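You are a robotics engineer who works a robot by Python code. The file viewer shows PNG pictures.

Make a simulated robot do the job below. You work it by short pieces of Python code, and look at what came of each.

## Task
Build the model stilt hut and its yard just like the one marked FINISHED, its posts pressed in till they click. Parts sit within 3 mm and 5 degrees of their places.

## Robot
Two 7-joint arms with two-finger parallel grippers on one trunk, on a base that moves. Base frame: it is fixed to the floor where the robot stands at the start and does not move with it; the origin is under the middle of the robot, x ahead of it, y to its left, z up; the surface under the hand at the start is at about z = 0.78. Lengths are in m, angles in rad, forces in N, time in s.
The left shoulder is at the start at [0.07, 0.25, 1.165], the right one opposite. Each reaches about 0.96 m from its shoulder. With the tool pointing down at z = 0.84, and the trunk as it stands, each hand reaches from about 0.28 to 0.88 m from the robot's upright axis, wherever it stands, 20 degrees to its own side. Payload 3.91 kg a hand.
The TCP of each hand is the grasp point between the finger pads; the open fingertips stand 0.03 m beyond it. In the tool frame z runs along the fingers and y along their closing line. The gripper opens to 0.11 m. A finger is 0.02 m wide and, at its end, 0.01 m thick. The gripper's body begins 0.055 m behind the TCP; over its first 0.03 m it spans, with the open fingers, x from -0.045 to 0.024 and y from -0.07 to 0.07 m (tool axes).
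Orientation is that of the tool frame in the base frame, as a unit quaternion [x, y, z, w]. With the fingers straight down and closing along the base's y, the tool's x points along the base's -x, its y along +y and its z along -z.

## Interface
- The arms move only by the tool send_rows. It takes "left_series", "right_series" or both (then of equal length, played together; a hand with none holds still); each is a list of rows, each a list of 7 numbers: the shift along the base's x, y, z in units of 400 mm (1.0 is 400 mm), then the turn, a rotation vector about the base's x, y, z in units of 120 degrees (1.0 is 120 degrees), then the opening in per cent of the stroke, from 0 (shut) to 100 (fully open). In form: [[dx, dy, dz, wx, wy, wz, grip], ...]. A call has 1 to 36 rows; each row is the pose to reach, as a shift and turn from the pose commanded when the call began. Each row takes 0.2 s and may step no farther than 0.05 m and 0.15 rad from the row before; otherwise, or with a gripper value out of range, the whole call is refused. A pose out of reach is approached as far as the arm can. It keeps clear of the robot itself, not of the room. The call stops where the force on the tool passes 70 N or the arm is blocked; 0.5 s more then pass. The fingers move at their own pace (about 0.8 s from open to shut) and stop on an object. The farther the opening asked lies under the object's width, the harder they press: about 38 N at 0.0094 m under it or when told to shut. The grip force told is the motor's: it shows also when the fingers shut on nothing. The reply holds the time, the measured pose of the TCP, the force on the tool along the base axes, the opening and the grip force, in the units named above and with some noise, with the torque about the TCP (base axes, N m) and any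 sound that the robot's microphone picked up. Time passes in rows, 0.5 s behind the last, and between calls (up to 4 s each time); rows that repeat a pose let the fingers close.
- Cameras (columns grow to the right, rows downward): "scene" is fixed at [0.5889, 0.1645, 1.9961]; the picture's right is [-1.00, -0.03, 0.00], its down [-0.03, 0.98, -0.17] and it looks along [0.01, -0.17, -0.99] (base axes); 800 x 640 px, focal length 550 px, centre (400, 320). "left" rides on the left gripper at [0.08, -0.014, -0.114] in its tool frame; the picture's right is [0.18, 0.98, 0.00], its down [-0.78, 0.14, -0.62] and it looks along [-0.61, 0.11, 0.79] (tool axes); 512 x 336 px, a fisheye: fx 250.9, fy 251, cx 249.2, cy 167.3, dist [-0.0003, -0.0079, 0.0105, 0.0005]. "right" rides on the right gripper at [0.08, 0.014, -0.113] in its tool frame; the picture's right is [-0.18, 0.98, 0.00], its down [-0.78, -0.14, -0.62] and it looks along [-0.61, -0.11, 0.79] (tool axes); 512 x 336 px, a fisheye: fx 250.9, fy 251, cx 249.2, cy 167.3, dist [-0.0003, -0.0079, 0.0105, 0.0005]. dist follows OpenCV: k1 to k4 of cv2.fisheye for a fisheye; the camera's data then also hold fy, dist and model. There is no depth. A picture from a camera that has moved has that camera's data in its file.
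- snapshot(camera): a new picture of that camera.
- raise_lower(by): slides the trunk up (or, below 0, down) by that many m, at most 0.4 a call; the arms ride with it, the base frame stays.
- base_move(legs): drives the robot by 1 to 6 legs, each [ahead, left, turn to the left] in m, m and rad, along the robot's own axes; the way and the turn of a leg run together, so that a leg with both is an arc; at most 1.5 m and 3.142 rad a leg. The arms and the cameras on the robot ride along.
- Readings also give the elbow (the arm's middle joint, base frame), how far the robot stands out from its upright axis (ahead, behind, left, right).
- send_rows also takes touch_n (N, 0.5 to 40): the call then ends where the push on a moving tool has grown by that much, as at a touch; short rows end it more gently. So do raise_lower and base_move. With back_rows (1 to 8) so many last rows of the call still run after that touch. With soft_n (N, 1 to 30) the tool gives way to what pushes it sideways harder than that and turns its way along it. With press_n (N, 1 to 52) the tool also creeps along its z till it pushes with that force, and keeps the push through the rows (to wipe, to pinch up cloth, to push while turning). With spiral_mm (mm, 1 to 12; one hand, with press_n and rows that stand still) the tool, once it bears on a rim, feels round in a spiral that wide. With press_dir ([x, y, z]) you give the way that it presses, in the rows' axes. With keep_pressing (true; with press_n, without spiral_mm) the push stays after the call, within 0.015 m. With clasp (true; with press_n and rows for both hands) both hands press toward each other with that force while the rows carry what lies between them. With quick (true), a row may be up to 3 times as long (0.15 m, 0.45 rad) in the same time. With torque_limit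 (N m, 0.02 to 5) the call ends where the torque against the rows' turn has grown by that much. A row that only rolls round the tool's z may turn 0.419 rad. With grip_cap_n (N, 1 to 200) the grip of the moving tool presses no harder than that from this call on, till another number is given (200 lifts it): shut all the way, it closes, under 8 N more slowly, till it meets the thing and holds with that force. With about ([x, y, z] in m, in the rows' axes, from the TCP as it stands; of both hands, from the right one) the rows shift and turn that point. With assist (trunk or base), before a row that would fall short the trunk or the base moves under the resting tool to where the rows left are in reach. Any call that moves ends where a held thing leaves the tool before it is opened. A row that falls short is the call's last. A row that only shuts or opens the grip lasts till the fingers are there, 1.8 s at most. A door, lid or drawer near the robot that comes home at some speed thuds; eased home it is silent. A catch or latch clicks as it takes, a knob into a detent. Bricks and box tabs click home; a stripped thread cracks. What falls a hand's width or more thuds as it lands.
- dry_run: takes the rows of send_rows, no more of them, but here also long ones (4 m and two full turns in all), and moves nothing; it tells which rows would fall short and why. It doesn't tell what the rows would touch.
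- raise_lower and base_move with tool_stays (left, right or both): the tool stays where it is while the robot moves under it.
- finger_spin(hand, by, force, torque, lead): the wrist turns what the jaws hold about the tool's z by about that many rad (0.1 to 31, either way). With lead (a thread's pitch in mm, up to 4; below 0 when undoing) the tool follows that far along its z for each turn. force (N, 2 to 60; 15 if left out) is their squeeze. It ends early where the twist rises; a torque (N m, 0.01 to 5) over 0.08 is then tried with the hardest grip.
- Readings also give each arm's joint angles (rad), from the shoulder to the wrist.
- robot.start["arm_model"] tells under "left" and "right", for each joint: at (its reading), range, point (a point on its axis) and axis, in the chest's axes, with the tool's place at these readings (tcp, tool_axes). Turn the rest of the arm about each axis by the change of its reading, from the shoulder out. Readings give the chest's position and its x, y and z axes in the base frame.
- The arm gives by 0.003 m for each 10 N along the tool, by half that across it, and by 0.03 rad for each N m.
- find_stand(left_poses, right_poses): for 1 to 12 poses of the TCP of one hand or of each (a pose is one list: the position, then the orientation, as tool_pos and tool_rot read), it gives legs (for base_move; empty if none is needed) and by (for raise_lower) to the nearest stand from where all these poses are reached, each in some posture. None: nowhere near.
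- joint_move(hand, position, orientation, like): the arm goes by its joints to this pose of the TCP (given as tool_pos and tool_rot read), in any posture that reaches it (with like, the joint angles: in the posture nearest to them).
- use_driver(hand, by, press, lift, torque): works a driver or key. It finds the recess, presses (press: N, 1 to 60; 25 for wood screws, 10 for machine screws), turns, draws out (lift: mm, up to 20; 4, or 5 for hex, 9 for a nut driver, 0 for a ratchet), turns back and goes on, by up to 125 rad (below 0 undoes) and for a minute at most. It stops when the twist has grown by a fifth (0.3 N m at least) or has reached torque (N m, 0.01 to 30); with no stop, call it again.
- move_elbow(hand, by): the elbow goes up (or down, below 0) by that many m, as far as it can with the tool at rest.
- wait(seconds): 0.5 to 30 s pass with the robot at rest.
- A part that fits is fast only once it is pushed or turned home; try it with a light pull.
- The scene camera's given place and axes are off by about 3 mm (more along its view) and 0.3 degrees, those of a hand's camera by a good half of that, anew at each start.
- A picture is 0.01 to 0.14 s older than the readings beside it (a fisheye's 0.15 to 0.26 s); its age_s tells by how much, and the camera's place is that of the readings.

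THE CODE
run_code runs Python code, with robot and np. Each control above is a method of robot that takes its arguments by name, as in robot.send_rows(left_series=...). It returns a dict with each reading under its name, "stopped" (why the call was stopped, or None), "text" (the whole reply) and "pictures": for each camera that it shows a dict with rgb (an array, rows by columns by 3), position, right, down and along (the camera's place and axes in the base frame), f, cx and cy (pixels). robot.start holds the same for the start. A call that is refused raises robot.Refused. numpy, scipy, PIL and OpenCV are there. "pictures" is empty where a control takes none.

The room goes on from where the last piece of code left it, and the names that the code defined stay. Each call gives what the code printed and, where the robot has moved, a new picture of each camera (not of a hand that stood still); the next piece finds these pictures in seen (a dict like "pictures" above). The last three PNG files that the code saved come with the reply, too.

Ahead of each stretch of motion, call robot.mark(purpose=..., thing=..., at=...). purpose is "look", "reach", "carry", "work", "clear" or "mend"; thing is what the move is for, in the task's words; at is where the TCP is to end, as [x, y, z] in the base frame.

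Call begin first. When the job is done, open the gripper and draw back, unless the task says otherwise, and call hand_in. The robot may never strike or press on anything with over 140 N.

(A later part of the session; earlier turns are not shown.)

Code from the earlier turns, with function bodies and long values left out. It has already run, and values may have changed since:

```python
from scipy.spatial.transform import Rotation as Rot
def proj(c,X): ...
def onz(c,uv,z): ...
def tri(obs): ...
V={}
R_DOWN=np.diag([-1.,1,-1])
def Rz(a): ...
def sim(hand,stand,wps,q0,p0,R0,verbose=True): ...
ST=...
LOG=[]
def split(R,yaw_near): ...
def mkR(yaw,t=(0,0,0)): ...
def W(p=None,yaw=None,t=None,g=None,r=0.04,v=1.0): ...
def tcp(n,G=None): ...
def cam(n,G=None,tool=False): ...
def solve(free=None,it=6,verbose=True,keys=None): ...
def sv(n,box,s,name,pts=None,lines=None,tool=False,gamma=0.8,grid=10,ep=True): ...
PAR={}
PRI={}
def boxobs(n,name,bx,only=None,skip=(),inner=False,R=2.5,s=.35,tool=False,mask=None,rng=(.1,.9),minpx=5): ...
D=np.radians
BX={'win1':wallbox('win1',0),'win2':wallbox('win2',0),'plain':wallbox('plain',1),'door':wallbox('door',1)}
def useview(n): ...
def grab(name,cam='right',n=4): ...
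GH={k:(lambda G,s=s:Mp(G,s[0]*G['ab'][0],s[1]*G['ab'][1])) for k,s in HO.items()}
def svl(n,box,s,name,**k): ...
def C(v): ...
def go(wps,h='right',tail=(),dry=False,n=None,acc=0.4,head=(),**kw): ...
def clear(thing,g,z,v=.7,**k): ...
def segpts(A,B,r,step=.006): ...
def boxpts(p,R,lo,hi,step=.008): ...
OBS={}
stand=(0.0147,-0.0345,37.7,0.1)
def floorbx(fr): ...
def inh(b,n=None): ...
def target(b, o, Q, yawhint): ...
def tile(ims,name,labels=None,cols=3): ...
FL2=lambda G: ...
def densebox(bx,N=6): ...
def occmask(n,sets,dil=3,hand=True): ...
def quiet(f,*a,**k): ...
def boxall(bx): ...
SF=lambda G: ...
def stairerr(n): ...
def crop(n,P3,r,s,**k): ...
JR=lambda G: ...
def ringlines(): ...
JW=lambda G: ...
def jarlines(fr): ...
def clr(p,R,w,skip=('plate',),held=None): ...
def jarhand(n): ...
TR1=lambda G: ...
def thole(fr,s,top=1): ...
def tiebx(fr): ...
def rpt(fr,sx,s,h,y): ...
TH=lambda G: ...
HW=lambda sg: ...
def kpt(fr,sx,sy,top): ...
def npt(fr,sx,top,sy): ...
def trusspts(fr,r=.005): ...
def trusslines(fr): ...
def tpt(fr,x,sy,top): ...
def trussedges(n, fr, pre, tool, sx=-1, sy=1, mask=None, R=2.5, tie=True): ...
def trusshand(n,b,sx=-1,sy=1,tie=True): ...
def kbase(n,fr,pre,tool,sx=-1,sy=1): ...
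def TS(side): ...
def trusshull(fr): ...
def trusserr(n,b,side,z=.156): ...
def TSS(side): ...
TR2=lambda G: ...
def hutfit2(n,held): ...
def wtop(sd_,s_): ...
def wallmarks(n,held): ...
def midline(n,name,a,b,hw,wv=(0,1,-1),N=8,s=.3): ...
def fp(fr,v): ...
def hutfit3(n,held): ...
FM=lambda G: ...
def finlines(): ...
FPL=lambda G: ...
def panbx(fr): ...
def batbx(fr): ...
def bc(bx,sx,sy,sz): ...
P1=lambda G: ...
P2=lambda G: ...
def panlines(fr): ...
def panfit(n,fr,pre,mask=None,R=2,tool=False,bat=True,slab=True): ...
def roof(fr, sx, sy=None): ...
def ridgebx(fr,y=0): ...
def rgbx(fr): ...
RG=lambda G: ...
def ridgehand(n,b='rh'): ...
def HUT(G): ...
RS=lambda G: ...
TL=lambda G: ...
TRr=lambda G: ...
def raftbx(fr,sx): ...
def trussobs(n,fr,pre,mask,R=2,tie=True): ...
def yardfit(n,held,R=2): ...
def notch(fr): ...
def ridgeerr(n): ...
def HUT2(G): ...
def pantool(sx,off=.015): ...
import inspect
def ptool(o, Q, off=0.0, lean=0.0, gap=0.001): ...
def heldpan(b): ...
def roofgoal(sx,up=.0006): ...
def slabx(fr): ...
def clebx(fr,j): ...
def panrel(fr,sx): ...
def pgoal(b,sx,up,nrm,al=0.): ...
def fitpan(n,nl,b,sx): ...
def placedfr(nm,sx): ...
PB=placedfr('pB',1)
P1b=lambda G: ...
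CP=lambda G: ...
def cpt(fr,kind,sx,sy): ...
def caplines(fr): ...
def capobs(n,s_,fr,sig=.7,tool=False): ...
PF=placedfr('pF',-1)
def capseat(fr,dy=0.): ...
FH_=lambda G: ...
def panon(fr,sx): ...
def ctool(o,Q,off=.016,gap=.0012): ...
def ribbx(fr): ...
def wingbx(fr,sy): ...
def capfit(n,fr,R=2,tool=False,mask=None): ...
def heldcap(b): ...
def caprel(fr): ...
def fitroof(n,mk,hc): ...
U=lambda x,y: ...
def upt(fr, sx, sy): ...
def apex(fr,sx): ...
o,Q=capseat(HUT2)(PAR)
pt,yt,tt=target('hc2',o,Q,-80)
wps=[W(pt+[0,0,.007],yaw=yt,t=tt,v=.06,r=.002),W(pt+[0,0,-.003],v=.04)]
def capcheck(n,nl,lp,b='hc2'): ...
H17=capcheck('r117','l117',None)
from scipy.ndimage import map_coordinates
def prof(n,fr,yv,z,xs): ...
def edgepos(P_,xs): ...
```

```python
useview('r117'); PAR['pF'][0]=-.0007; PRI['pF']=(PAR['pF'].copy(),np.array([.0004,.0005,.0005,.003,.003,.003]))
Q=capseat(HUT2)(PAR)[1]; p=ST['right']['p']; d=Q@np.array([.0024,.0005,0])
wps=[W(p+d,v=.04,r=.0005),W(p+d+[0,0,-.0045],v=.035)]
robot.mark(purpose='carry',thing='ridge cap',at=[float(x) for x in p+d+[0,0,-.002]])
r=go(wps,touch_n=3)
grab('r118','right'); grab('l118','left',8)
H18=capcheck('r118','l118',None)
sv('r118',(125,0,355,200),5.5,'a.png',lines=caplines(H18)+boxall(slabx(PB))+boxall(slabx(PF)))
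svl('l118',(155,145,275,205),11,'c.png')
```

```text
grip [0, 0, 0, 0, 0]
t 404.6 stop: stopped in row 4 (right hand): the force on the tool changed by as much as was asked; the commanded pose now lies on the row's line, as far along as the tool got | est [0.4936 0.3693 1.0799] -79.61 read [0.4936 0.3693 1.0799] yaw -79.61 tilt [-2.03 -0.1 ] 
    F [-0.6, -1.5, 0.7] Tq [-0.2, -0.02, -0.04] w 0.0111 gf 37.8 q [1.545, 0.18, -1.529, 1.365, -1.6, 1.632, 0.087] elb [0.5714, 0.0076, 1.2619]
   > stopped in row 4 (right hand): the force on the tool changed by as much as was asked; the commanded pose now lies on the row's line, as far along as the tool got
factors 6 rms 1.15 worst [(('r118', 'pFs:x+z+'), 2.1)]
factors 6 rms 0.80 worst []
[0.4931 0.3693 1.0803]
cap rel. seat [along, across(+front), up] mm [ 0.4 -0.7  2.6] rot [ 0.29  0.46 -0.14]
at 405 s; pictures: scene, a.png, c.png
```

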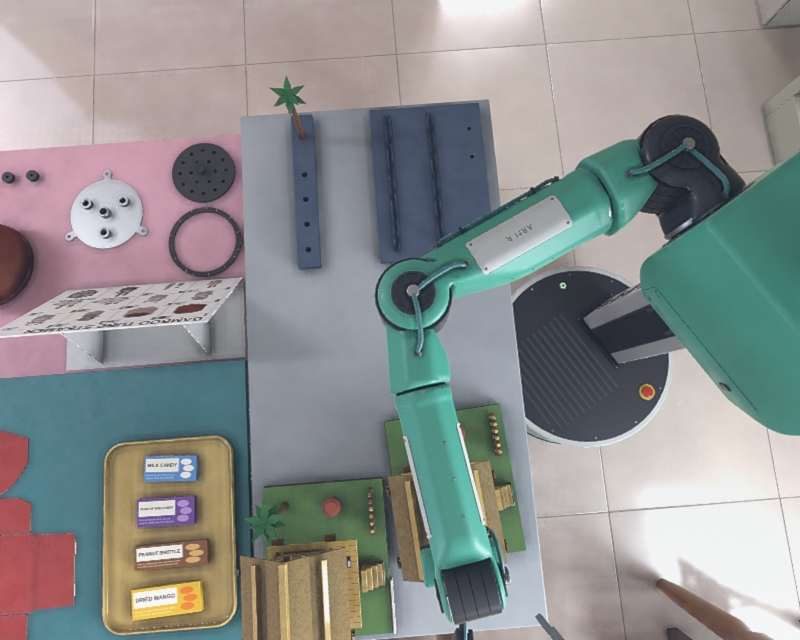

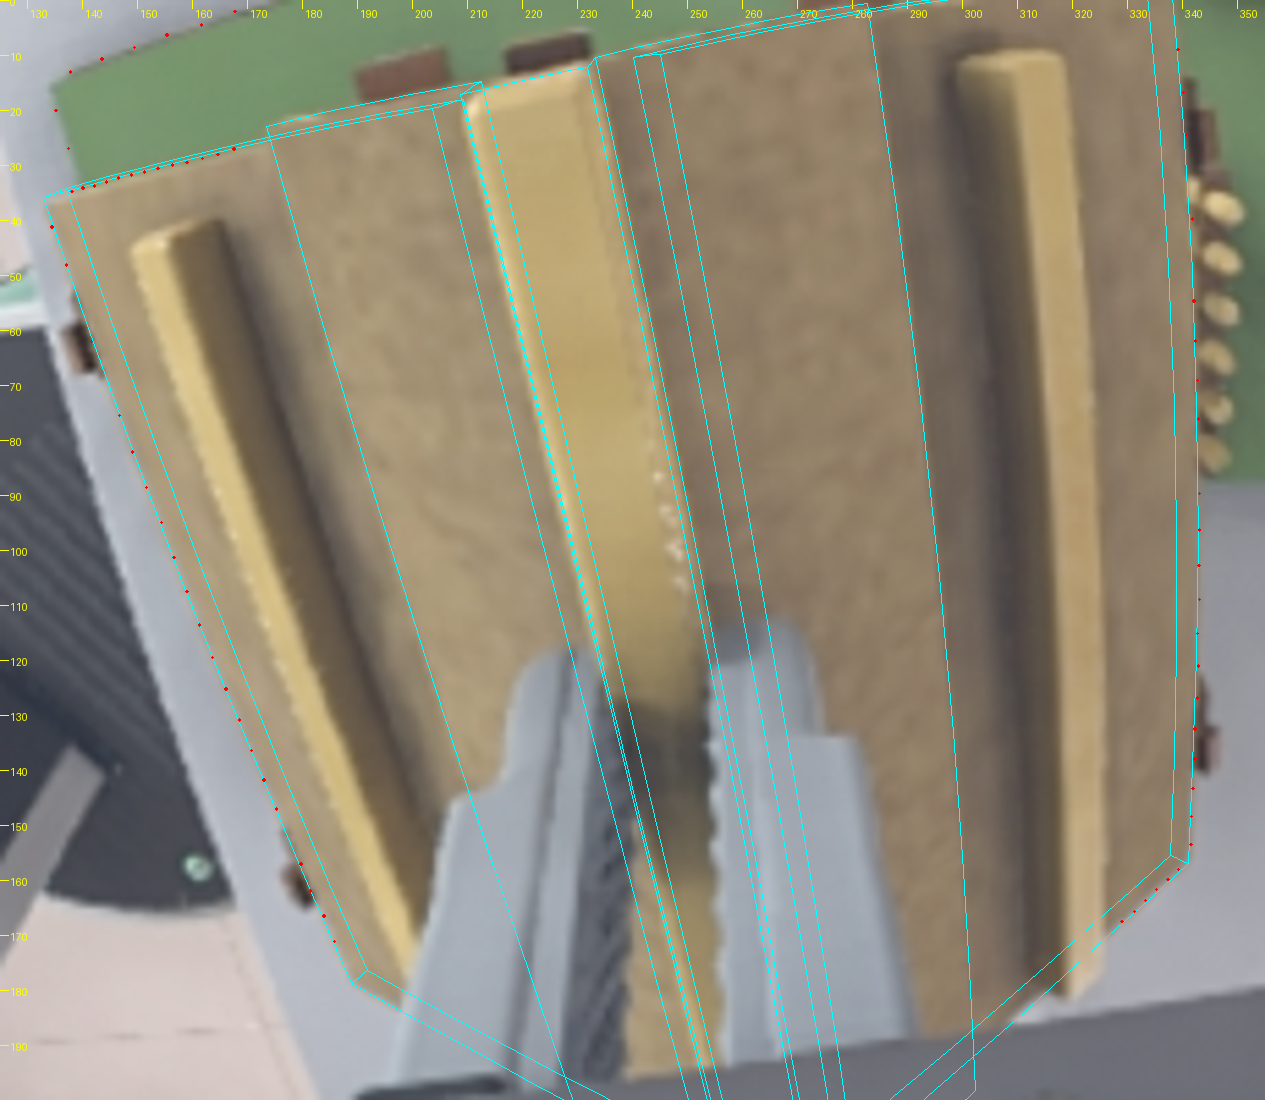

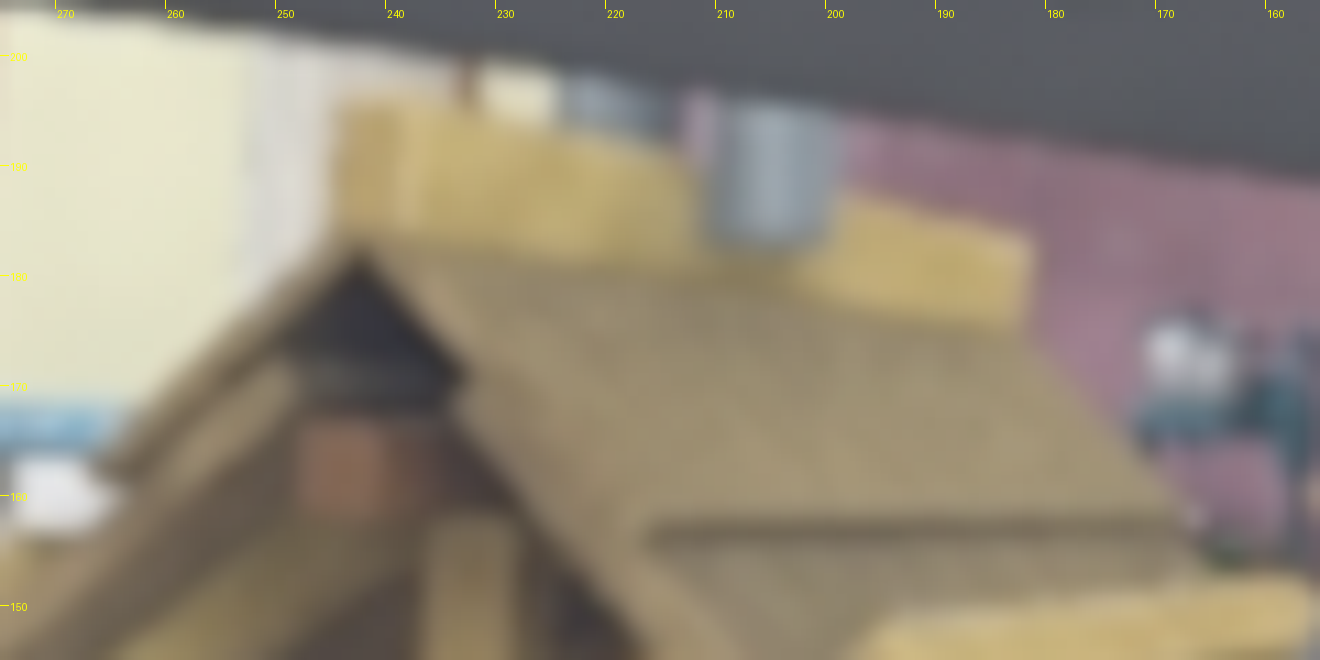

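```python
useview('r118')
r=clear('ridge cap',26,1.114)
grab('r119','right'); grab('l119','left',8)
sv('r119',(125,0,355,200),5.5,'a.png')
svl('l119',(155,145,275,205),11,'c.png')
grab('s45','scene'); sv('s45',(262,65,322,150),12,'b.png')
```

```text
grip [26, 26, 26, 26]
t 406.0 stop: None | est [0.4931 0.3693 1.114 ] -79.66 read [0.4925 0.3698 1.1131] yaw -79.54 tilt [-1.54 -0.06] 
    F [0.0, 0.1, -0.7] Tq [0.01, -0.01, 0.04] w 0.029 gf 0.1 q [1.585, 0.182, -1.501, 1.368, -1.569, 1.669, 0.093] elb [0.5717, 0.0106, 1.2803]
at 406 s; pictures: scene, right, a.png, c.png, b.png
```

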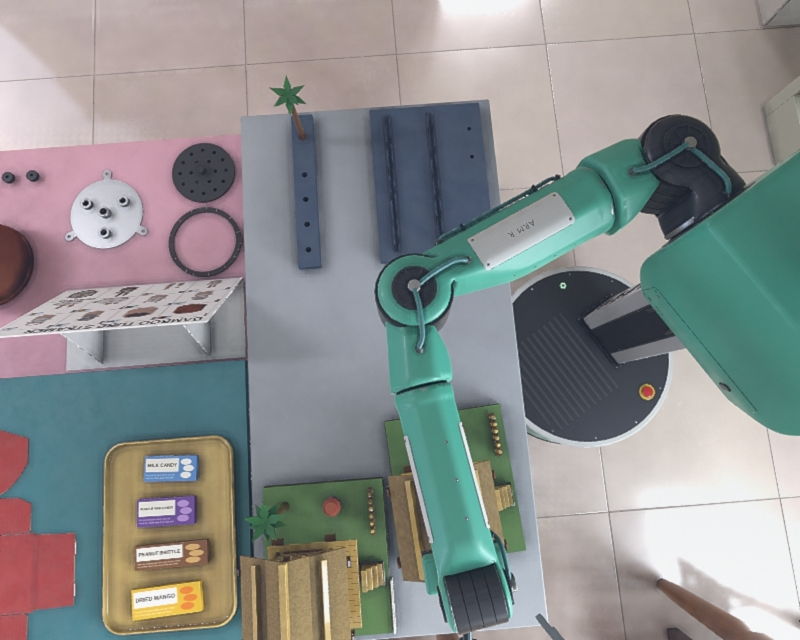

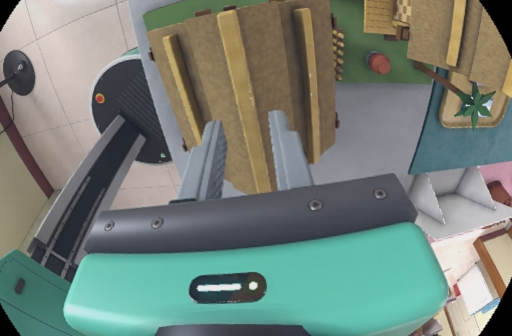

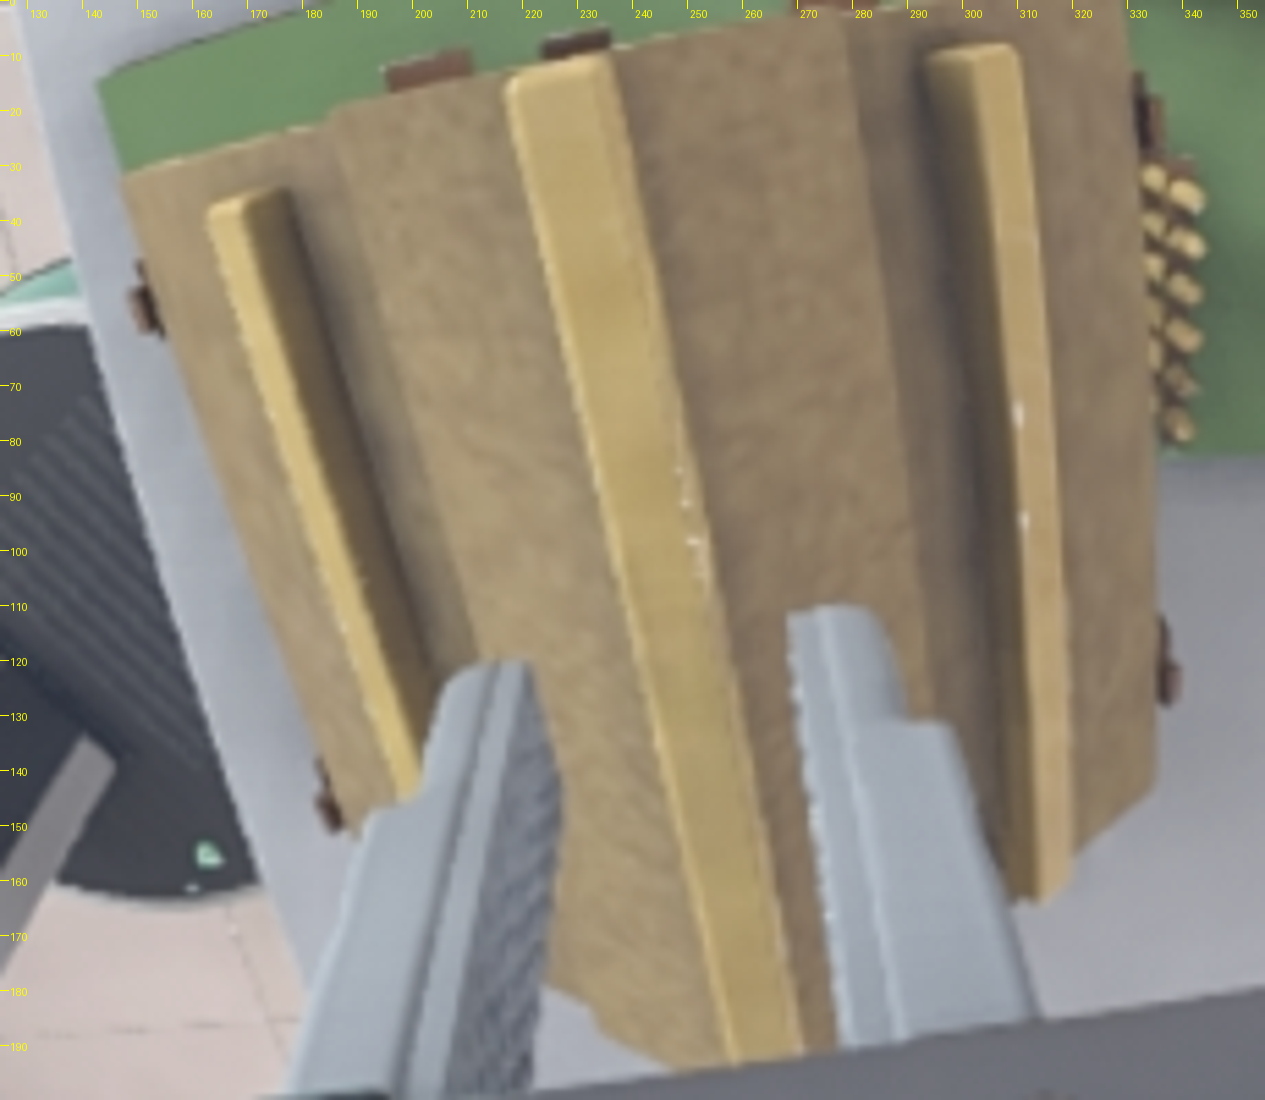

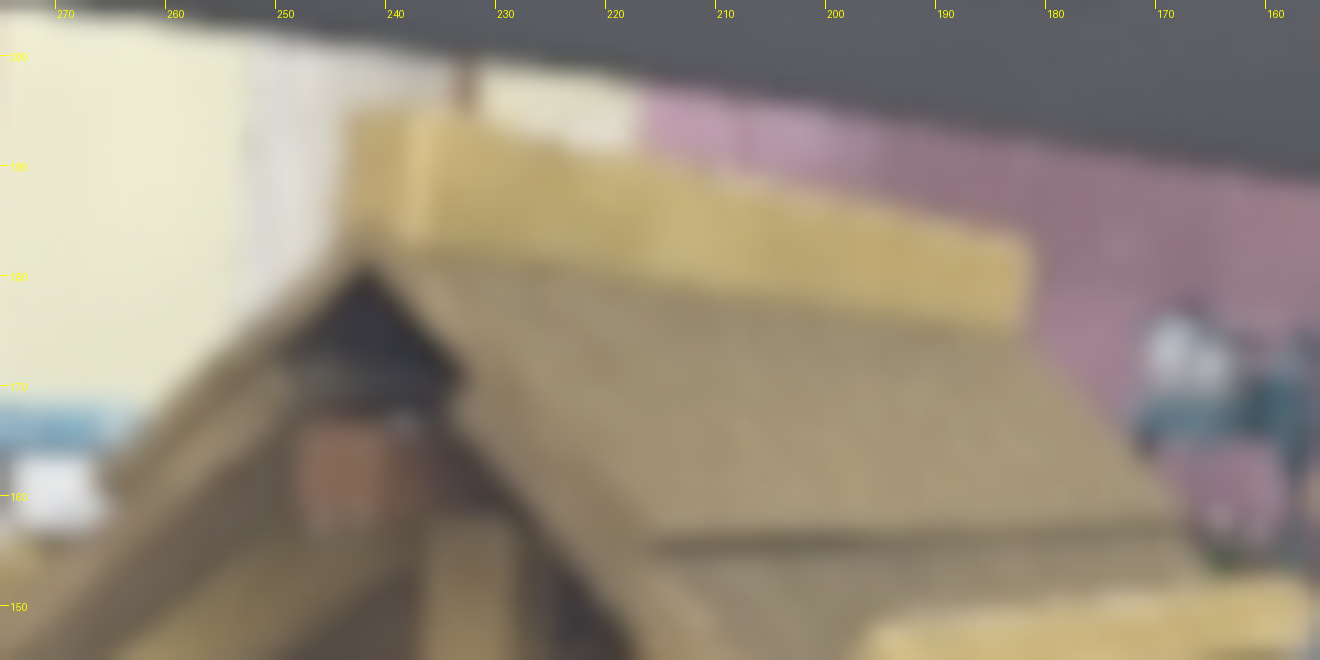

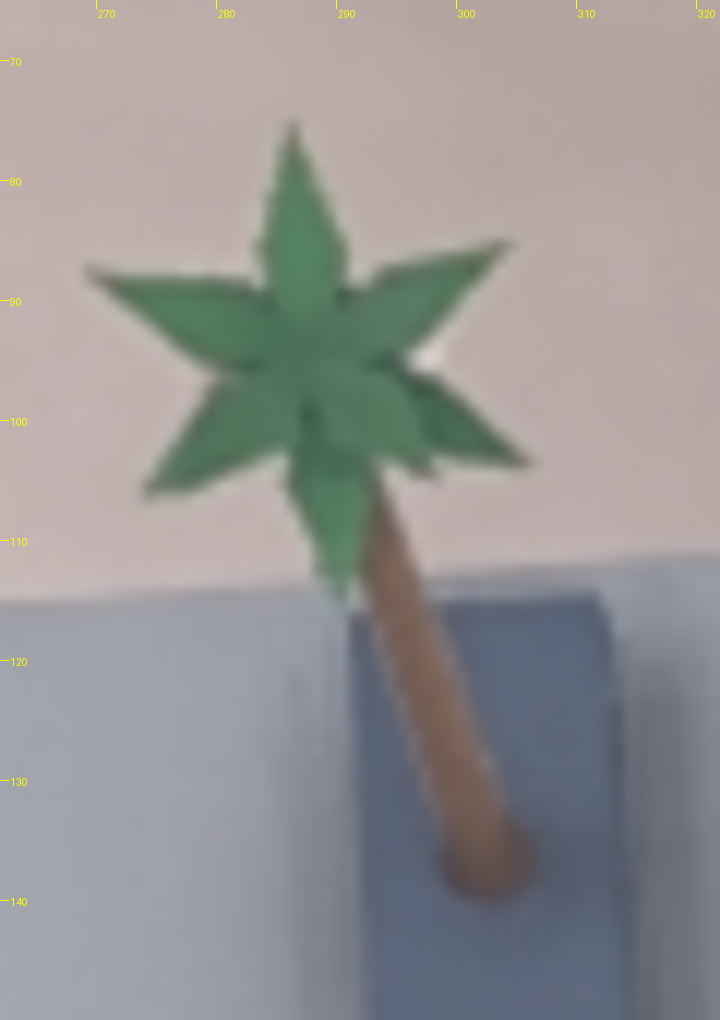

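```python
def viewsof(e,dmax=.5,sep=.03,nmax=12):
    L_=[]
    for k in V:
        if V[k]['cam']=='scene': continue
        try: uv=proj(cam(k),[e])[0]
        except Exception: continue
        d=np.linalg.norm(tcp(k)[0]-e)
        if np.isfinite(uv).all() and 15<uv[0]<497 and 12<uv[1]<320 and d<dmax and (V[k]['cam']=='left' or occmask(k,[])(uv)): L_.append((d,k))
    ks=[]
    for d,k in sorted(L_):
        if all(np.linalg.norm(tcp(k)[0]-tcp(j)[0])>sep or Rot.from_matrix(tcp(k)[1]@tcp(j)[1].T).magnitude()>.3 for j in ks): ks.append(k)
    return ks[:nmax]
cr=np.array([.8335,-.463,.97]); ba=np.array([.8335,-.463,.82])
ks=viewsof(cr,.9); print(ks); tile([crop(k,cr,40,4) for k in ks],'a.png',labels=ks,cols=4)
ks=viewsof(ba,.6); print(ks); tile([crop(k,ba,40,4) for k in ks],'b.png',labels=ks,cols=4)
fp=FM(PAR)[0]+FM(PAR)[1]@np.array([.045,-.1445,0]); print(fp,GH['palm'](PAR))
ks=viewsof(fp+[0,0,.165],.6); print(ks); tile([crop(k,fp+[0,0,.165],40,4) for k in ks],'c.png',labels=ks,cols=4)
```

```text
['r34']
['r22', 'r68', 'r17', 'r74', 'r57']
[0.8174 0.3642 0.8042] [0.5665 0.2167 0.8049]
['left0', 'r54', 'r96', 'r119', 'r112', 'r113', 'l103']
at 406 s; pictures: a.png, b.png, c.png
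```

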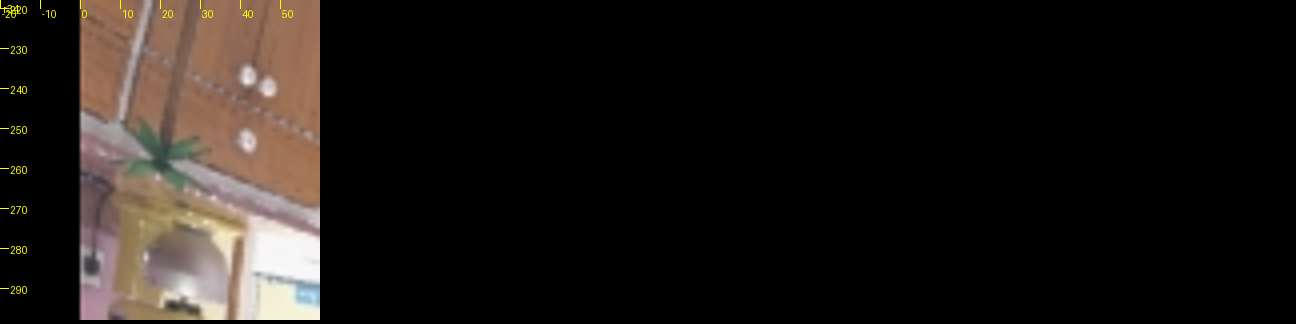

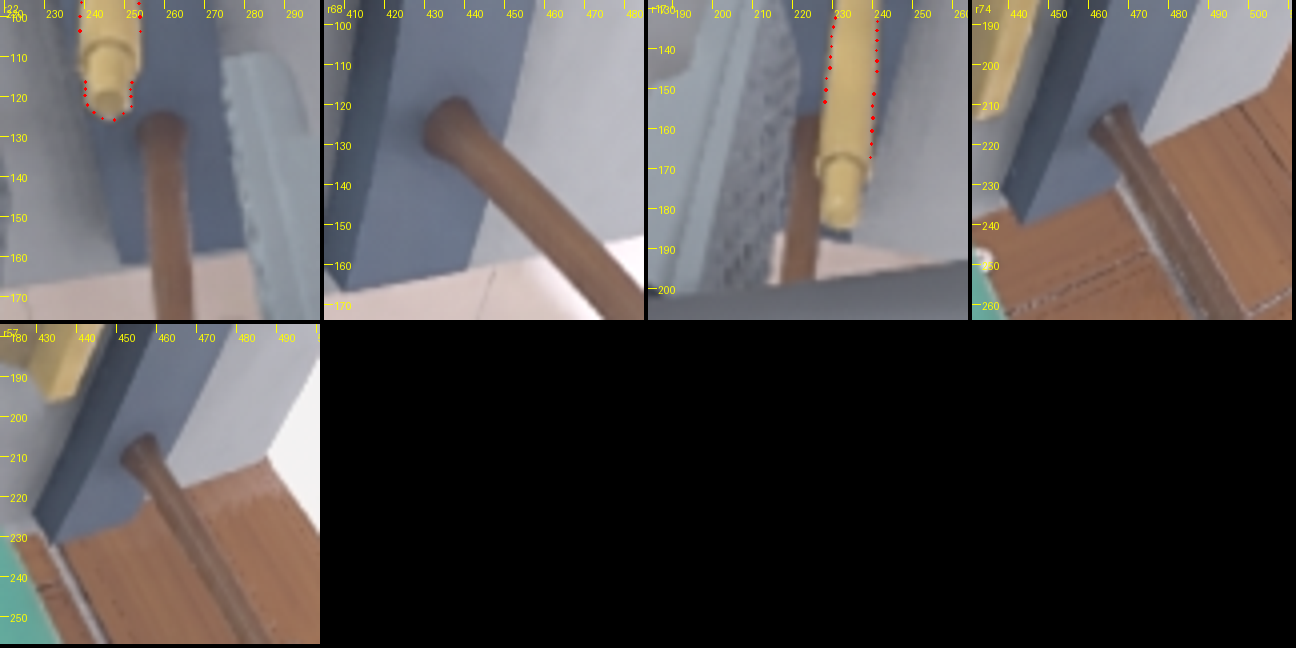

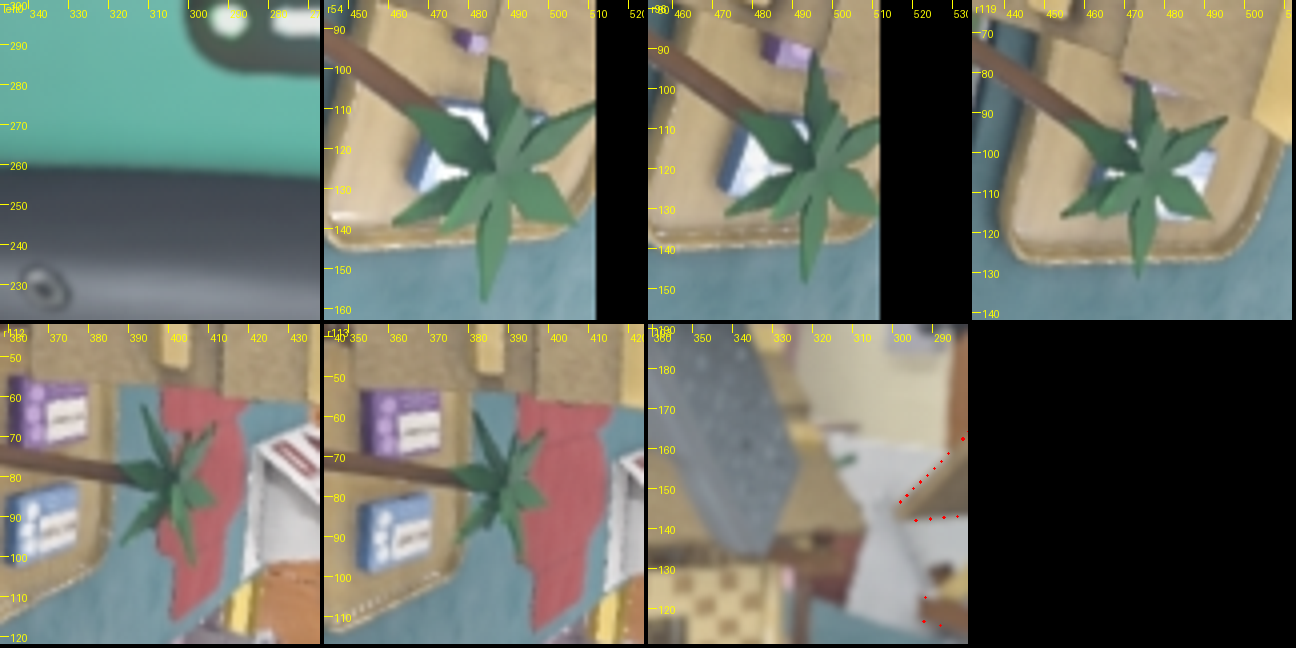

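```python
c_=fp+[0,0,.165]
tile([crop('r54',c_,36,8.5),crop('r119',c_,36,8.5),crop('r112',c_,30,10.2),crop('s45',c_,26,11.7)],'a.png',cols=2,labels=['r54','r119','r112','s45'])
tile([crop('r34',cr,22,13),crop('s45',cr,24,12)],'b.png',cols=2)
tile([crop(k,fp+[0,0,.01],20,10) for k in('r54','r119','r99','s45')],'c.png',cols=2)
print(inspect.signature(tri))
```

```text
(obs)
at 406 s; pictures: a.png, b.png, c.png
```

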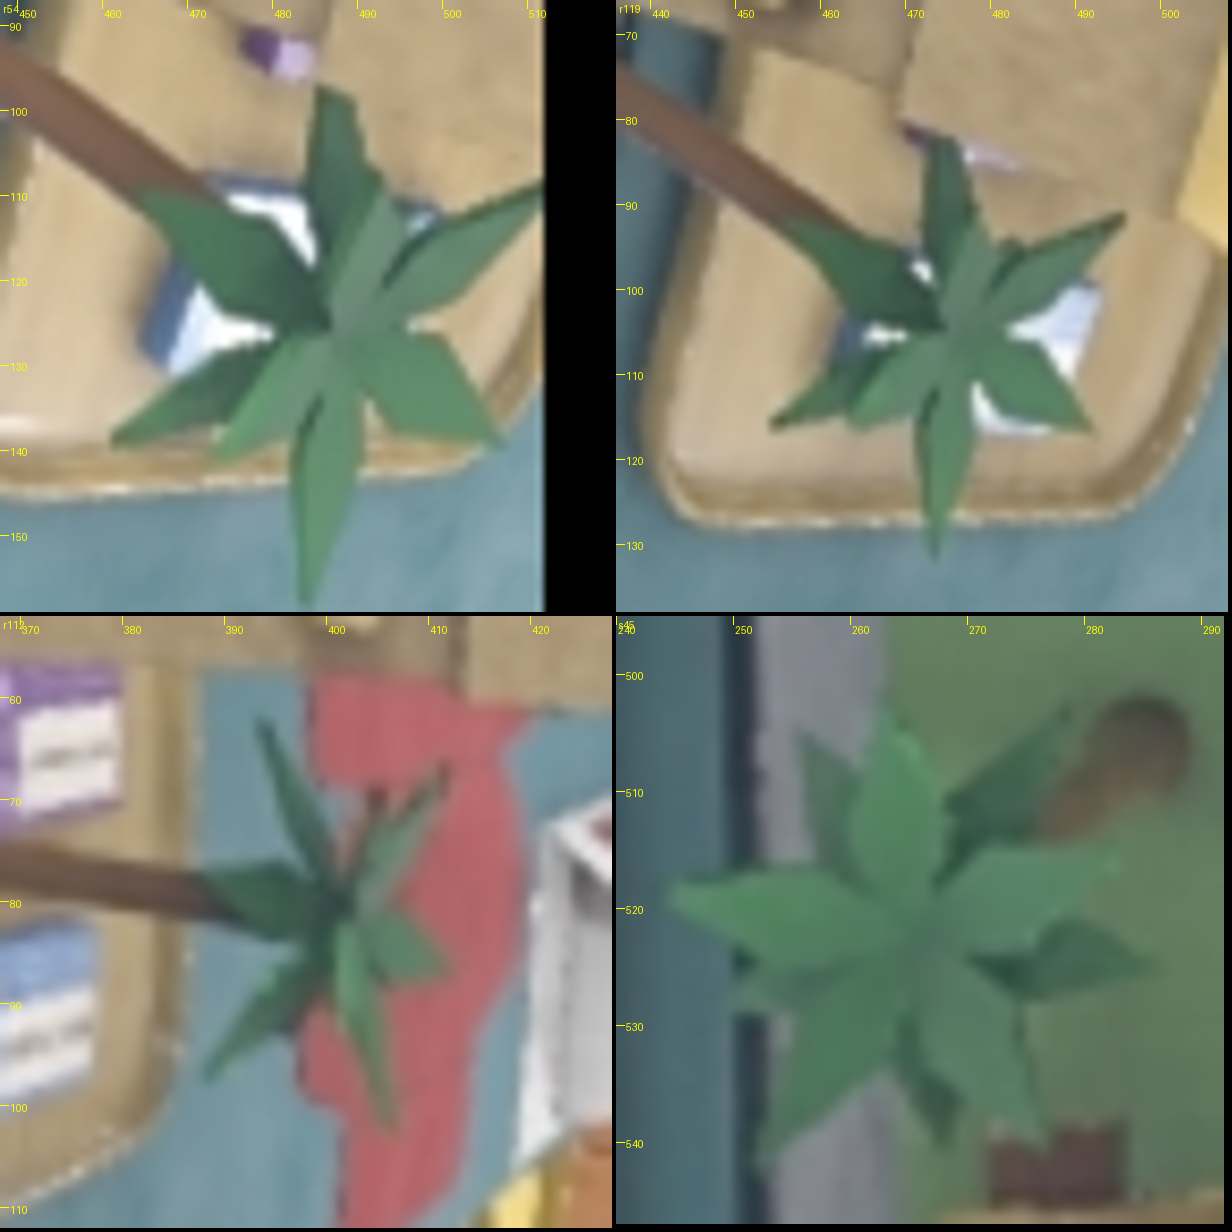

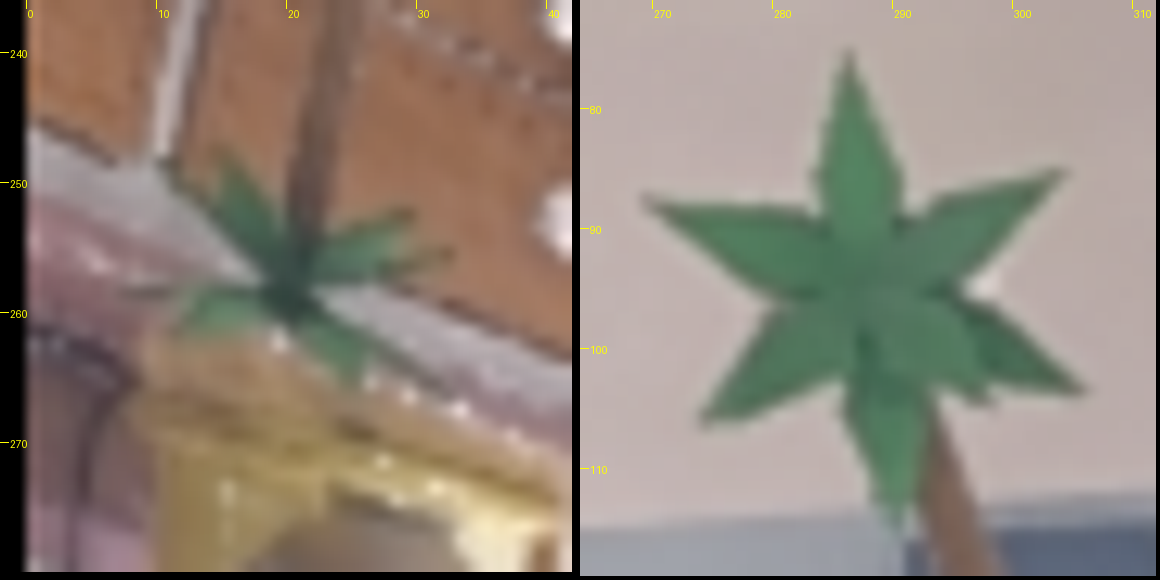

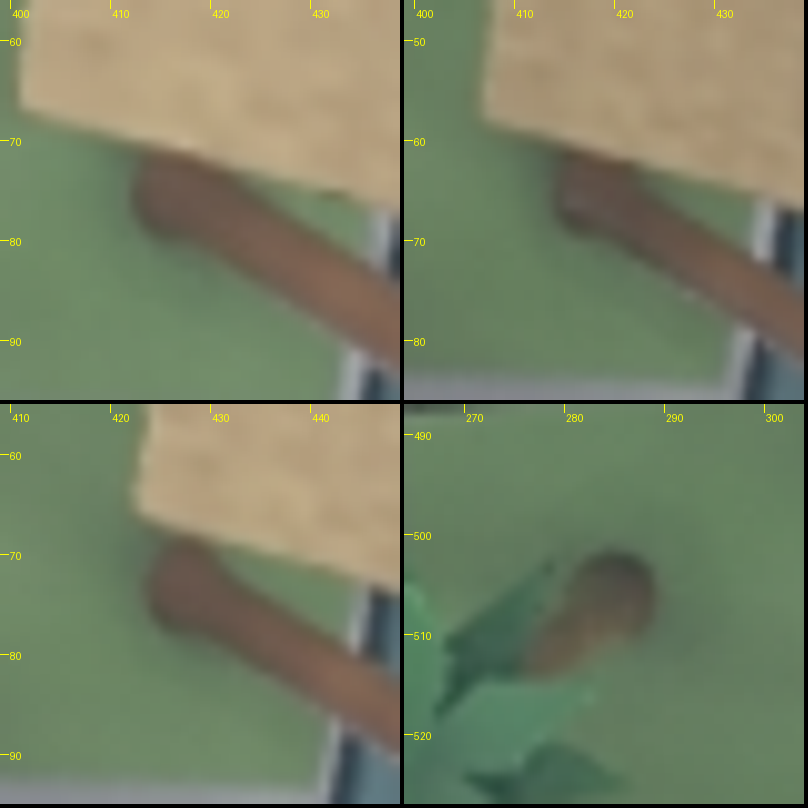

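```python
c=cam('s45')
def pol(uvs,z,ctr):
    X=np.array([np.array(onz(c,u,z)).reshape(-1) for u in uvs]); m=X.mean(0) if ctr is None else ctr; d=X-m; print(' centre',X.mean(0).round(4),'r',np.hypot(d[:,0],d[:,1]).round(4),'ang',np.degrees(np.arctan2(d[:,1],d[:,0])).round(1))
Fu=[(244.2,518.8),(263.3,502.7),(283.7,516),(276.6,541.2),(251.8,542.2)]; Fl=[(255.4,504.4),(279.2,502.3),(286.8,525.2),(268.5,541),(249.3,528.8)]
Ru=[(286.3,74.6),(268.8,87.2),(304.8,85.2),(273.6,106.2),(298.8,104.9)]
pol(Fu,.985,None); pol(Fl,.952,None); pol(Ru,.985,None); pol([(306.5,103.6),(290.3,115.5)],.952,np.array([.8335,-.463,.95]))
# heights from the side views of FINISHED
for nm,ob in {'U(+y)':[('s45',(276.6,541.2)),('r112',(412.5,66.3))],'U(-y)':[('s45',(263.3,502.7)),('r112',(406.8,102.8)),('r54',(484,159)),('r119',(473.5,132))],'L(+y)':[('s45',(268.5,541)),('r112',(393.3,61.7))],'L(-x)':[('s45',(286.8,525.2)),('r112',(387,77.5)),('r54',(462.5,109.5))],'L(-y)':[('s45',(279.2,502.3)),('r112',(388,97.8)),('r54',(460.7,139)),('r119',(453.8,116.3))]}.items():
    print(nm,tri([(cam(k),u) for k,u in ob]))
print({k:PAR[k] for k in PAR if k.lower().startswith(('rack','prack','hole','ph','palm','rk'))}); print(GH.keys()); print(list(PAR.keys())[:60])
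```

```text
centre [0.8187 0.3653 0.985 ] r [0.0361 0.0361 0.0368 0.0368 0.0361] ang [ -12.5  -84.  -156.5  131.1   58.4]
 centre [0.8196 0.3649 0.952 ] r [0.0364 0.0368 0.0357 0.0358 0.036 ] ang [ -47.5 -120.   168.    96.    25.9]
 centre [ 0.8343 -0.4622  0.985 ] r [0.0374 0.037  0.039  0.0403 0.0387] ang [ -85.7  -13.1 -157.1   54.2  133.3]
 centre [ 0.8151 -0.4432  0.952 ] r [0.0347 0.0337] ang [170.2  94.4]
U(+y) (array([0.7919, 0.3941, 1.0004]), [array([-0.5 ,  2.77]), array([-0.79,  2.37])])
U(-y) (array([0.8211, 0.328 , 0.9899]), [array([ 0.13, -0.33]), array([0.15, 0.27]), array([0.72, 0.33]), array([-0.38, -0.91])])
L(+y) (array([0.815 , 0.4002, 0.9563]), [array([-0.08,  0.41]), array([-0.11,  0.33])])
L(-x) (array([0.7832, 0.3712, 0.9569]), [array([ 0.31, -0.1 ]), array([-0.41,  0.03]), array([0.95, 0.15])])
L(-y) (array([0.8005, 0.3326, 0.957 ]), [array([-0.19,  0.19]), array([0.03, 0.11]), array([0.17, 0.74]), array([-0.38, -0.59])])
{'rack': array([ 0.5317, -0.367 ,  0.8   , -0.    ,  0.    ,  0.1102]), 'rackd': array([0.2604, 0.3696]), 'ph': array([ 0.0451, -0.1448]), 'prack': array([ 0.8202, -0.3338,  0.8008, -0.    , -0.    ,  0.1097]), 'prackd': array([0.0484, 0.3695])}
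dict_keys(['FR', 'BR', 'BL', 'FL', 'f1', 'f2', 'palm'])
['he:scene', 'he:left', 'he:right', 'T:right0', 'T:left0', 'T:r1', 'fing', 'wdim', 'win1', 'win2', 'plain', 'door', 'tab', 'rack', 'rackd', 'fence', 'fpitch', 'T:r2', 'T:r3', 'T:r4', 'T:l4', 'M', 'ab', 'fh', 'ph', 'ring', 'pl', 'floor', 'beam1', 'beam2', 'T:r5', 'T:l5', 'T:r6', 'T:l6', 'T:r7', 'T:r8', 'T:l8', 'pd', 'prack', 'prackd', 'post1', 'post2', 'post3', 'post4', 'T:r9', 'T:r10', 'T:l10', 'p1h', 'peg', 'T:l11', 'T:r11', 'T:l11b', 'T:r12', 'T:l12', 'M0', 'rh1', 'T:r13', 'T:r14', 'T:l14', 'p2h']
at 406 s; pictures: none, as the robot has not moved
```

```python
print({k:PAR[k] for k in('pd','peg','post1','post2','post3','post4','rh1','ring','pl','fh') if k in PAR}); print(BX.keys())
def sideR(psi,phi):   # tool points along heading psi, phi from straight down, camera on the low side
    return Rz(psi)@Rot.from_euler('y',-phi,degrees=True).as_matrix()@R_DOWN
print(sideR(0,55).round(2))
q0=np.array(LOG[-1]['right_joint angles']); p0,R0_=tcp('r119')
for psi in(45,60):
    Rg=sideR(psi,55); Rp=sideR(psi+4.2,55); g=np.array([.8335,-.463,.87])-Rg[:,2]*.012; h=np.array([.5665,.2167,.874])-Rp[:,2]*.012
    print(psi,split(Rg,0)); sim('right',stand,[('mid',[.6,-.1,1.05],mkR(-15,split(Rg,0)[1]*.4)),('pre',g-Rg[:,2]*.08,Rg),('pick',g,Rg),('lift',g+[0,0,.05],Rg),('mid',[.68,-.1,.93],Rp),('hov',h+[0,0,.03],Rp),('place',h,Rp),('back',h-Rp[:,2]*.08,Rp)],q0,p0,R0_)
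```

```text
{'pd': array([0.0093, 0.0032, 0.008 , 0.043 , 0.0058, 0.1413, 0.0039, 0.1561]), 'peg': array([0.015 , 0.0052]), 'post1': array([ 0.8036, -0.1901,  0.8008, -0.0029, -0.0018, -0.    ]), 'post2': array([ 0.81  , -0.2496,  0.8008, -0.0047, -0.0002, -0.    ]), 'post3': array([ 0.8167, -0.3091,  0.8008, -0.0035,  0.0002, -0.    ]), 'post4': array([ 0.823 , -0.3688,  0.8008, -0.0051,  0.0026, -0.    ]), 'rh1': array([ 0.8037, -0.1903,  0.8008]), 'ring': array([-0.054, -0.143,  0.006]), 'pl': array([-0.1595, -0.1849,  0.0903,  0.1147]), 'fh': array([-0.1347, -0.1251])}
dict_keys(['win1', 'win2', 'plain', 'door', 'rack', 'plate', 'prack', 'ridge', 'beam1', 'beam2'])
[[-0.57  0.    0.82]
 [ 0.    1.    0.  ]
 [-0.82  0.   -0.57]]
45 (np.float64(45.00000000000001), array([ 0.6788, -0.6788,  0.    ]))
  mid      [ 1.5   1.62 -1.64  2.35 -1.9   1.16 -1.43] err 0.0000 elbow [ 0.46 -0.51  1.26]
  pre      [ 0.42  1.73 -1.61  1.15 -2.37 -0.88 -2.27] err 0.0047 elbow [ 0.45 -0.52  1.31]
  pick     [ 0.46  1.58 -1.53  1.03 -2.48 -0.78 -2.2 ] err 0.0000 elbow [ 0.47 -0.5   1.25]
  lift     [ 0.48  1.69 -1.48  1.13 -2.56 -0.75 -2.12] err 0.0000 elbow [ 0.46 -0.51  1.29]
  mid      [ 1.93  1.63 -2.55  2.07 -2.84  0.29 -2.02] err 0.0096 elbow [ 0.46 -0.51  1.25]
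  hov      [ 1.51  0.63 -2.14  2.   -2.84  1.04 -1.36] err 0.0094 elbow [ 0.62 -0.17  1.24]
  place    [ 1.73  0.32 -2.55  1.94 -2.84  1.03 -0.89] err 0.0110 elbow [ 0.59 -0.05  1.31]
  back     [ 1.81  0.38 -2.55  2.2  -2.84  1.19 -0.87] err 0.0126 elbow [ 0.59 -0.08  1.34]
60 (np.float64(59.999999999999986), array([ 0.8313, -0.48  ,  0.    ]))
  mid      [ 1.47  1.64 -1.61  2.31 -1.77  1.1  -1.51] err 0.0000 elbow [ 0.46 -0.51  1.27]
  pre      [ 0.28  1.59 -1.43  0.8  -2.63 -1.2  -2.17] err 0.0106 elbow [ 0.47 -0.51  1.26]
  pick     [ 0.38  1.47 -1.38  0.76 -2.77 -1.08 -2.11] err 0.0000 elbow [ 0.48 -0.49  1.21]
  lift     [ 0.4   1.59 -1.36  0.89 -2.81 -1.05 -2.07] err 0.0000 elbow [ 0.47 -0.5   1.26]
  mid      [ 1.16  1.59 -1.84  1.98 -2.84  0.01 -2.16] err 0.0005 elbow [ 0.47 -0.5   1.26]
  hov      [ 0.38  0.67 -0.79  2.   -2.84  0.87 -2.59] err 0.0002 elbow [ 0.47 -0.3   0.97]
  place    [ 0.24  0.55 -0.63  1.94 -2.84  0.85 -2.78] err 0.0000 elbow [ 0.42 -0.29  0.93]
  back     [ 0.13  0.68 -0.56  2.18 -2.82  0.93 -2.72] err 0.0000 elbow [ 0.42 -0.35  0.95]
at 406 s; pictures: none, as the robot has not moved
```

```python
OBS['capseat']=np.vstack([boxpts(*bx(PAR)) for bx in(ribbx(capseat(HUT2)),wingbx(capseat(HUT2),1),wingbx(capseat(HUT2),-1))]); OBS.pop('cap',None)
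def palmpts(base,ph):
    base=np.array(base); A=[segpts(base+[0,0,-.015],base+[0,0,.168],.0055),segpts(base,base+[0,0,.004],.009)]
    for k in range(10):
        a=D(ph+36*k); A.append(segpts(base+[0,0,.168],base+[.035*np.cos(a),.035*np.sin(a),.185 if k%2==0 else .152],.004))
    return np.vstack(A)
RB=np.array([.8335,-.463,.8008]); HB=GH['palm'](PAR)
OBS['prack']=boxpts(*BX['prack'](PAR)); OBS['wrack']=boxpts(*BX['rack'](PAR)); OBS['wrack'][:,2]+=.008
for p1,p2,phi in((-80,68.2,55),(-60,88.2,55),(-25,51.2,55),(-80,68.2,50)):
    Rg=sideR(p1,phi); Rp=sideR(p2,phi); hg=.065; g=RB+[0,0,hg]-Rg[:,2]*.012; h=HB+[0,0,hg]-Rp[:,2]*.012; hz=np.array([np.cos(D(p1)),np.sin(D(p1)),0]); hz2=np.array([np.cos(D(p2)),np.sin(D(p2)),0])
    print(p1,p2,phi); sim('right',stand,[('mid',[.66,-.0,1.03],sideR(-80*.5+p1*.5,phi*.4)),('pre',g-hz*.07+[0,0,.01],Rg),('pick',g,Rg),('lift',g+[0,0,.04],Rg),('mid',[.72,-.15,.91],sideR(p1+(p2-p1)*.45,phi)),('pre',h-hz2*.06+[0,0,.035],Rp),('place',h,Rp),('back',h-hz2*.08,Rp)],q0,p0,R0_)
    OBS['palm']=palmpts(RB,-13.5)[-70:]; print('  pick',clr(g,Rg,.03)); OBS['palm']=palmpts(HB,-8.5)[-70:]; print('  place',clr(h,Rp,.03,skip=()))
OBS['palm']=palmpts(RB,-13.5)
```

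```text
-80 68.2 55
  mid      [ 1.54  0.97 -1.7   1.82 -1.71  1.81 -0.24] err 0.0000 elbow [ 0.61 -0.29  1.26]
  pre      [ 1.33  1.24 -2.03  1.3  -2.24  1.53 -0.74] err 0.0000 elbow [ 0.56 -0.4   1.22]
  pick     [ 1.29  1.28 -2.05  1.19 -2.24  1.39 -0.81] err 0.0000 elbow [ 0.55 -0.42  1.22]
  lift     [ 1.37  1.35 -2.03  1.27 -2.28  1.46 -0.86] err 0.0000 elbow [ 0.54 -0.44  1.24]
  mid      [ 1.74  1.17 -2.55  2.04 -2.84  1.37 -0.8 ] err 0.0018 elbow [ 0.57 -0.38  1.28]
  pre      [ 0.06  0.59 -0.44  2.12 -2.69  0.91 -2.98] err 0.0119 elbow [ 0.38 -0.34  0.93]
  place    [ 0.19  0.51 -0.55  1.92 -2.72  0.84 -2.98] err 0.0000 elbow [ 0.4  -0.29  0.92]
  back     [-0.    0.65 -0.47  2.09 -2.73  0.79 -2.95] err 0.0000 elbow [ 0.38 -0.37  0.94]
  pick [(0.003, 'palm'), (0.046, 'prack'), (0.114, 'wrack')]
  place [(0.003, 'palm'), (0.027, 'beams'), (0.031, 'floor')]
-60 88.2 55
  mid      [ 1.55  0.98 -1.71  1.86 -1.76  1.78 -0.38] err 0.0000 elbow [ 0.61 -0.3   1.26]
  pre      [ 1.34  1.41 -2.08  1.58 -2.53  1.39 -0.8 ] err 0.0000 elbow [ 0.52 -0.45  1.24]
  pick     [ 1.31  1.41 -2.09  1.4  -2.51  1.21 -0.87] err 0.0000 elbow [ 0.52 -0.46  1.24]
  lift     [ 1.38  1.48 -2.05  1.47 -2.53  1.28 -0.96] err 0.0000 elbow [ 0.5  -0.48  1.25]
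  mid      [-0.18  0.26  0.49  2.06 -2.84  1.06 -2.98] err 0.0093 elbow [ 0.25 -0.31  0.89]
  pre      [ 0.81  1.06 -1.34  1.98 -2.22  0.36 -2.98] err 0.0036 elbow [ 0.55 -0.36  1.12]
  place    [ 0.8   0.88 -1.33  1.82 -2.27  0.38 -2.97] err 0.0000 elbow [ 0.56 -0.31  1.08]
  back     [ 0.78  1.08 -1.4   1.94 -2.26  0.27 -2.98] err 0.0000 elbow [ 0.55 -0.37  1.12]
  pick [(0.005, 'palm'), (0.046, 'prack'), (0.101, 'wrack')]
  place [(0.005, 'palm'), (0.034, 'beams'), (0.036, 'floor')]
-25 51.2 55
  mid      [ 1.57  1.   -1.74  1.93 -1.85  1.72 -0.64] err 0.0000 elbow [ 0.6  -0.31  1.26]
  pre      [ 0.56  1.68 -1.41  1.77 -2.84  0.9  -1.01] err 0.0071 elbow [ 0.46 -0.52  1.29]
  pick     [ 1.8   1.64 -2.55  1.53 -2.84  0.76 -1.17] err 0.0057 elbow [ 0.45 -0.52  1.25]
  lift     [ 1.97  1.79 -2.51  1.61 -2.84  0.82 -1.41] err 0.0033 elbow [ 0.41 -0.54  1.22]
  mid      [-0.19  0.28  0.48  2.06 -2.84  1.05 -2.98] err 0.0103 elbow [ 0.25 -0.32  0.89]
  pre      [-0.03  0.33 -0.29  2.15 -2.84  1.06 -2.98] err 0.0102 elbow [ 0.3  -0.29  0.89]
  place    [ 0.09  0.31 -0.36  1.94 -2.84  0.96 -2.98] err 0.0097 elbow [ 0.33 -0.25  0.89]
  back     [-0.11  0.36 -0.29  2.13 -2.84  0.95 -2.98] err 0.0108 elbow [ 0.28 -0.31  0.89]
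  pick [(0.004, 'palm'), (0.045, 'wrack'), (0.046, 'prack')]
  place [(0.004, 'palm'), (0.024, 'beams'), (0.029, 'floor')]
-80 68.2 50
  mid      [ 1.54  0.98 -1.68  1.82 -1.71  1.78 -0.24] err 0.0000 elbow [ 0.6  -0.3   1.26]
  pre      [ 1.33  1.28 -1.99  1.32 -2.2   1.48 -0.78] err 0.0000 elbow [ 0.55 -0.41  1.23]
  pick     [ 1.29  1.32 -2.01  1.2  -2.2   1.34 -0.86] err 0.0000 elbow [ 0.54 -0.43  1.23]
  lift     [ 1.36  1.38 -1.98  1.28 -2.23  1.42 -0.91] err 0.0000 elbow [ 0.53 -0.45  1.24]
  mid      [ 1.46  1.3  -2.16  2.05 -2.84  1.34 -1.  ] err 0.0000 elbow [ 0.55 -0.42  1.24]
  pre      [ 0.11  0.58 -0.44  2.12 -2.66  1.04 -2.98] err 0.0085 elbow [ 0.39 -0.33  0.93]
  place    [ 0.23  0.5  -0.56  1.92 -2.7   0.96 -2.98] err 0.0000 elbow [ 0.41 -0.28  0.92]
  back     [ 0.04  0.64 -0.48  2.1  -2.7   0.91 -2.95] err 0.0000 elbow [ 0.39 -0.36  0.94]
  pick [(0.002, 'palm'), (0.046, 'prack'), (0.118, 'wrack')]
  place [(0.002, 'palm'), (0.027, 'beams'), (0.031, 'floor')]
at 406 s; pictures: none, as the robot has not moved
```

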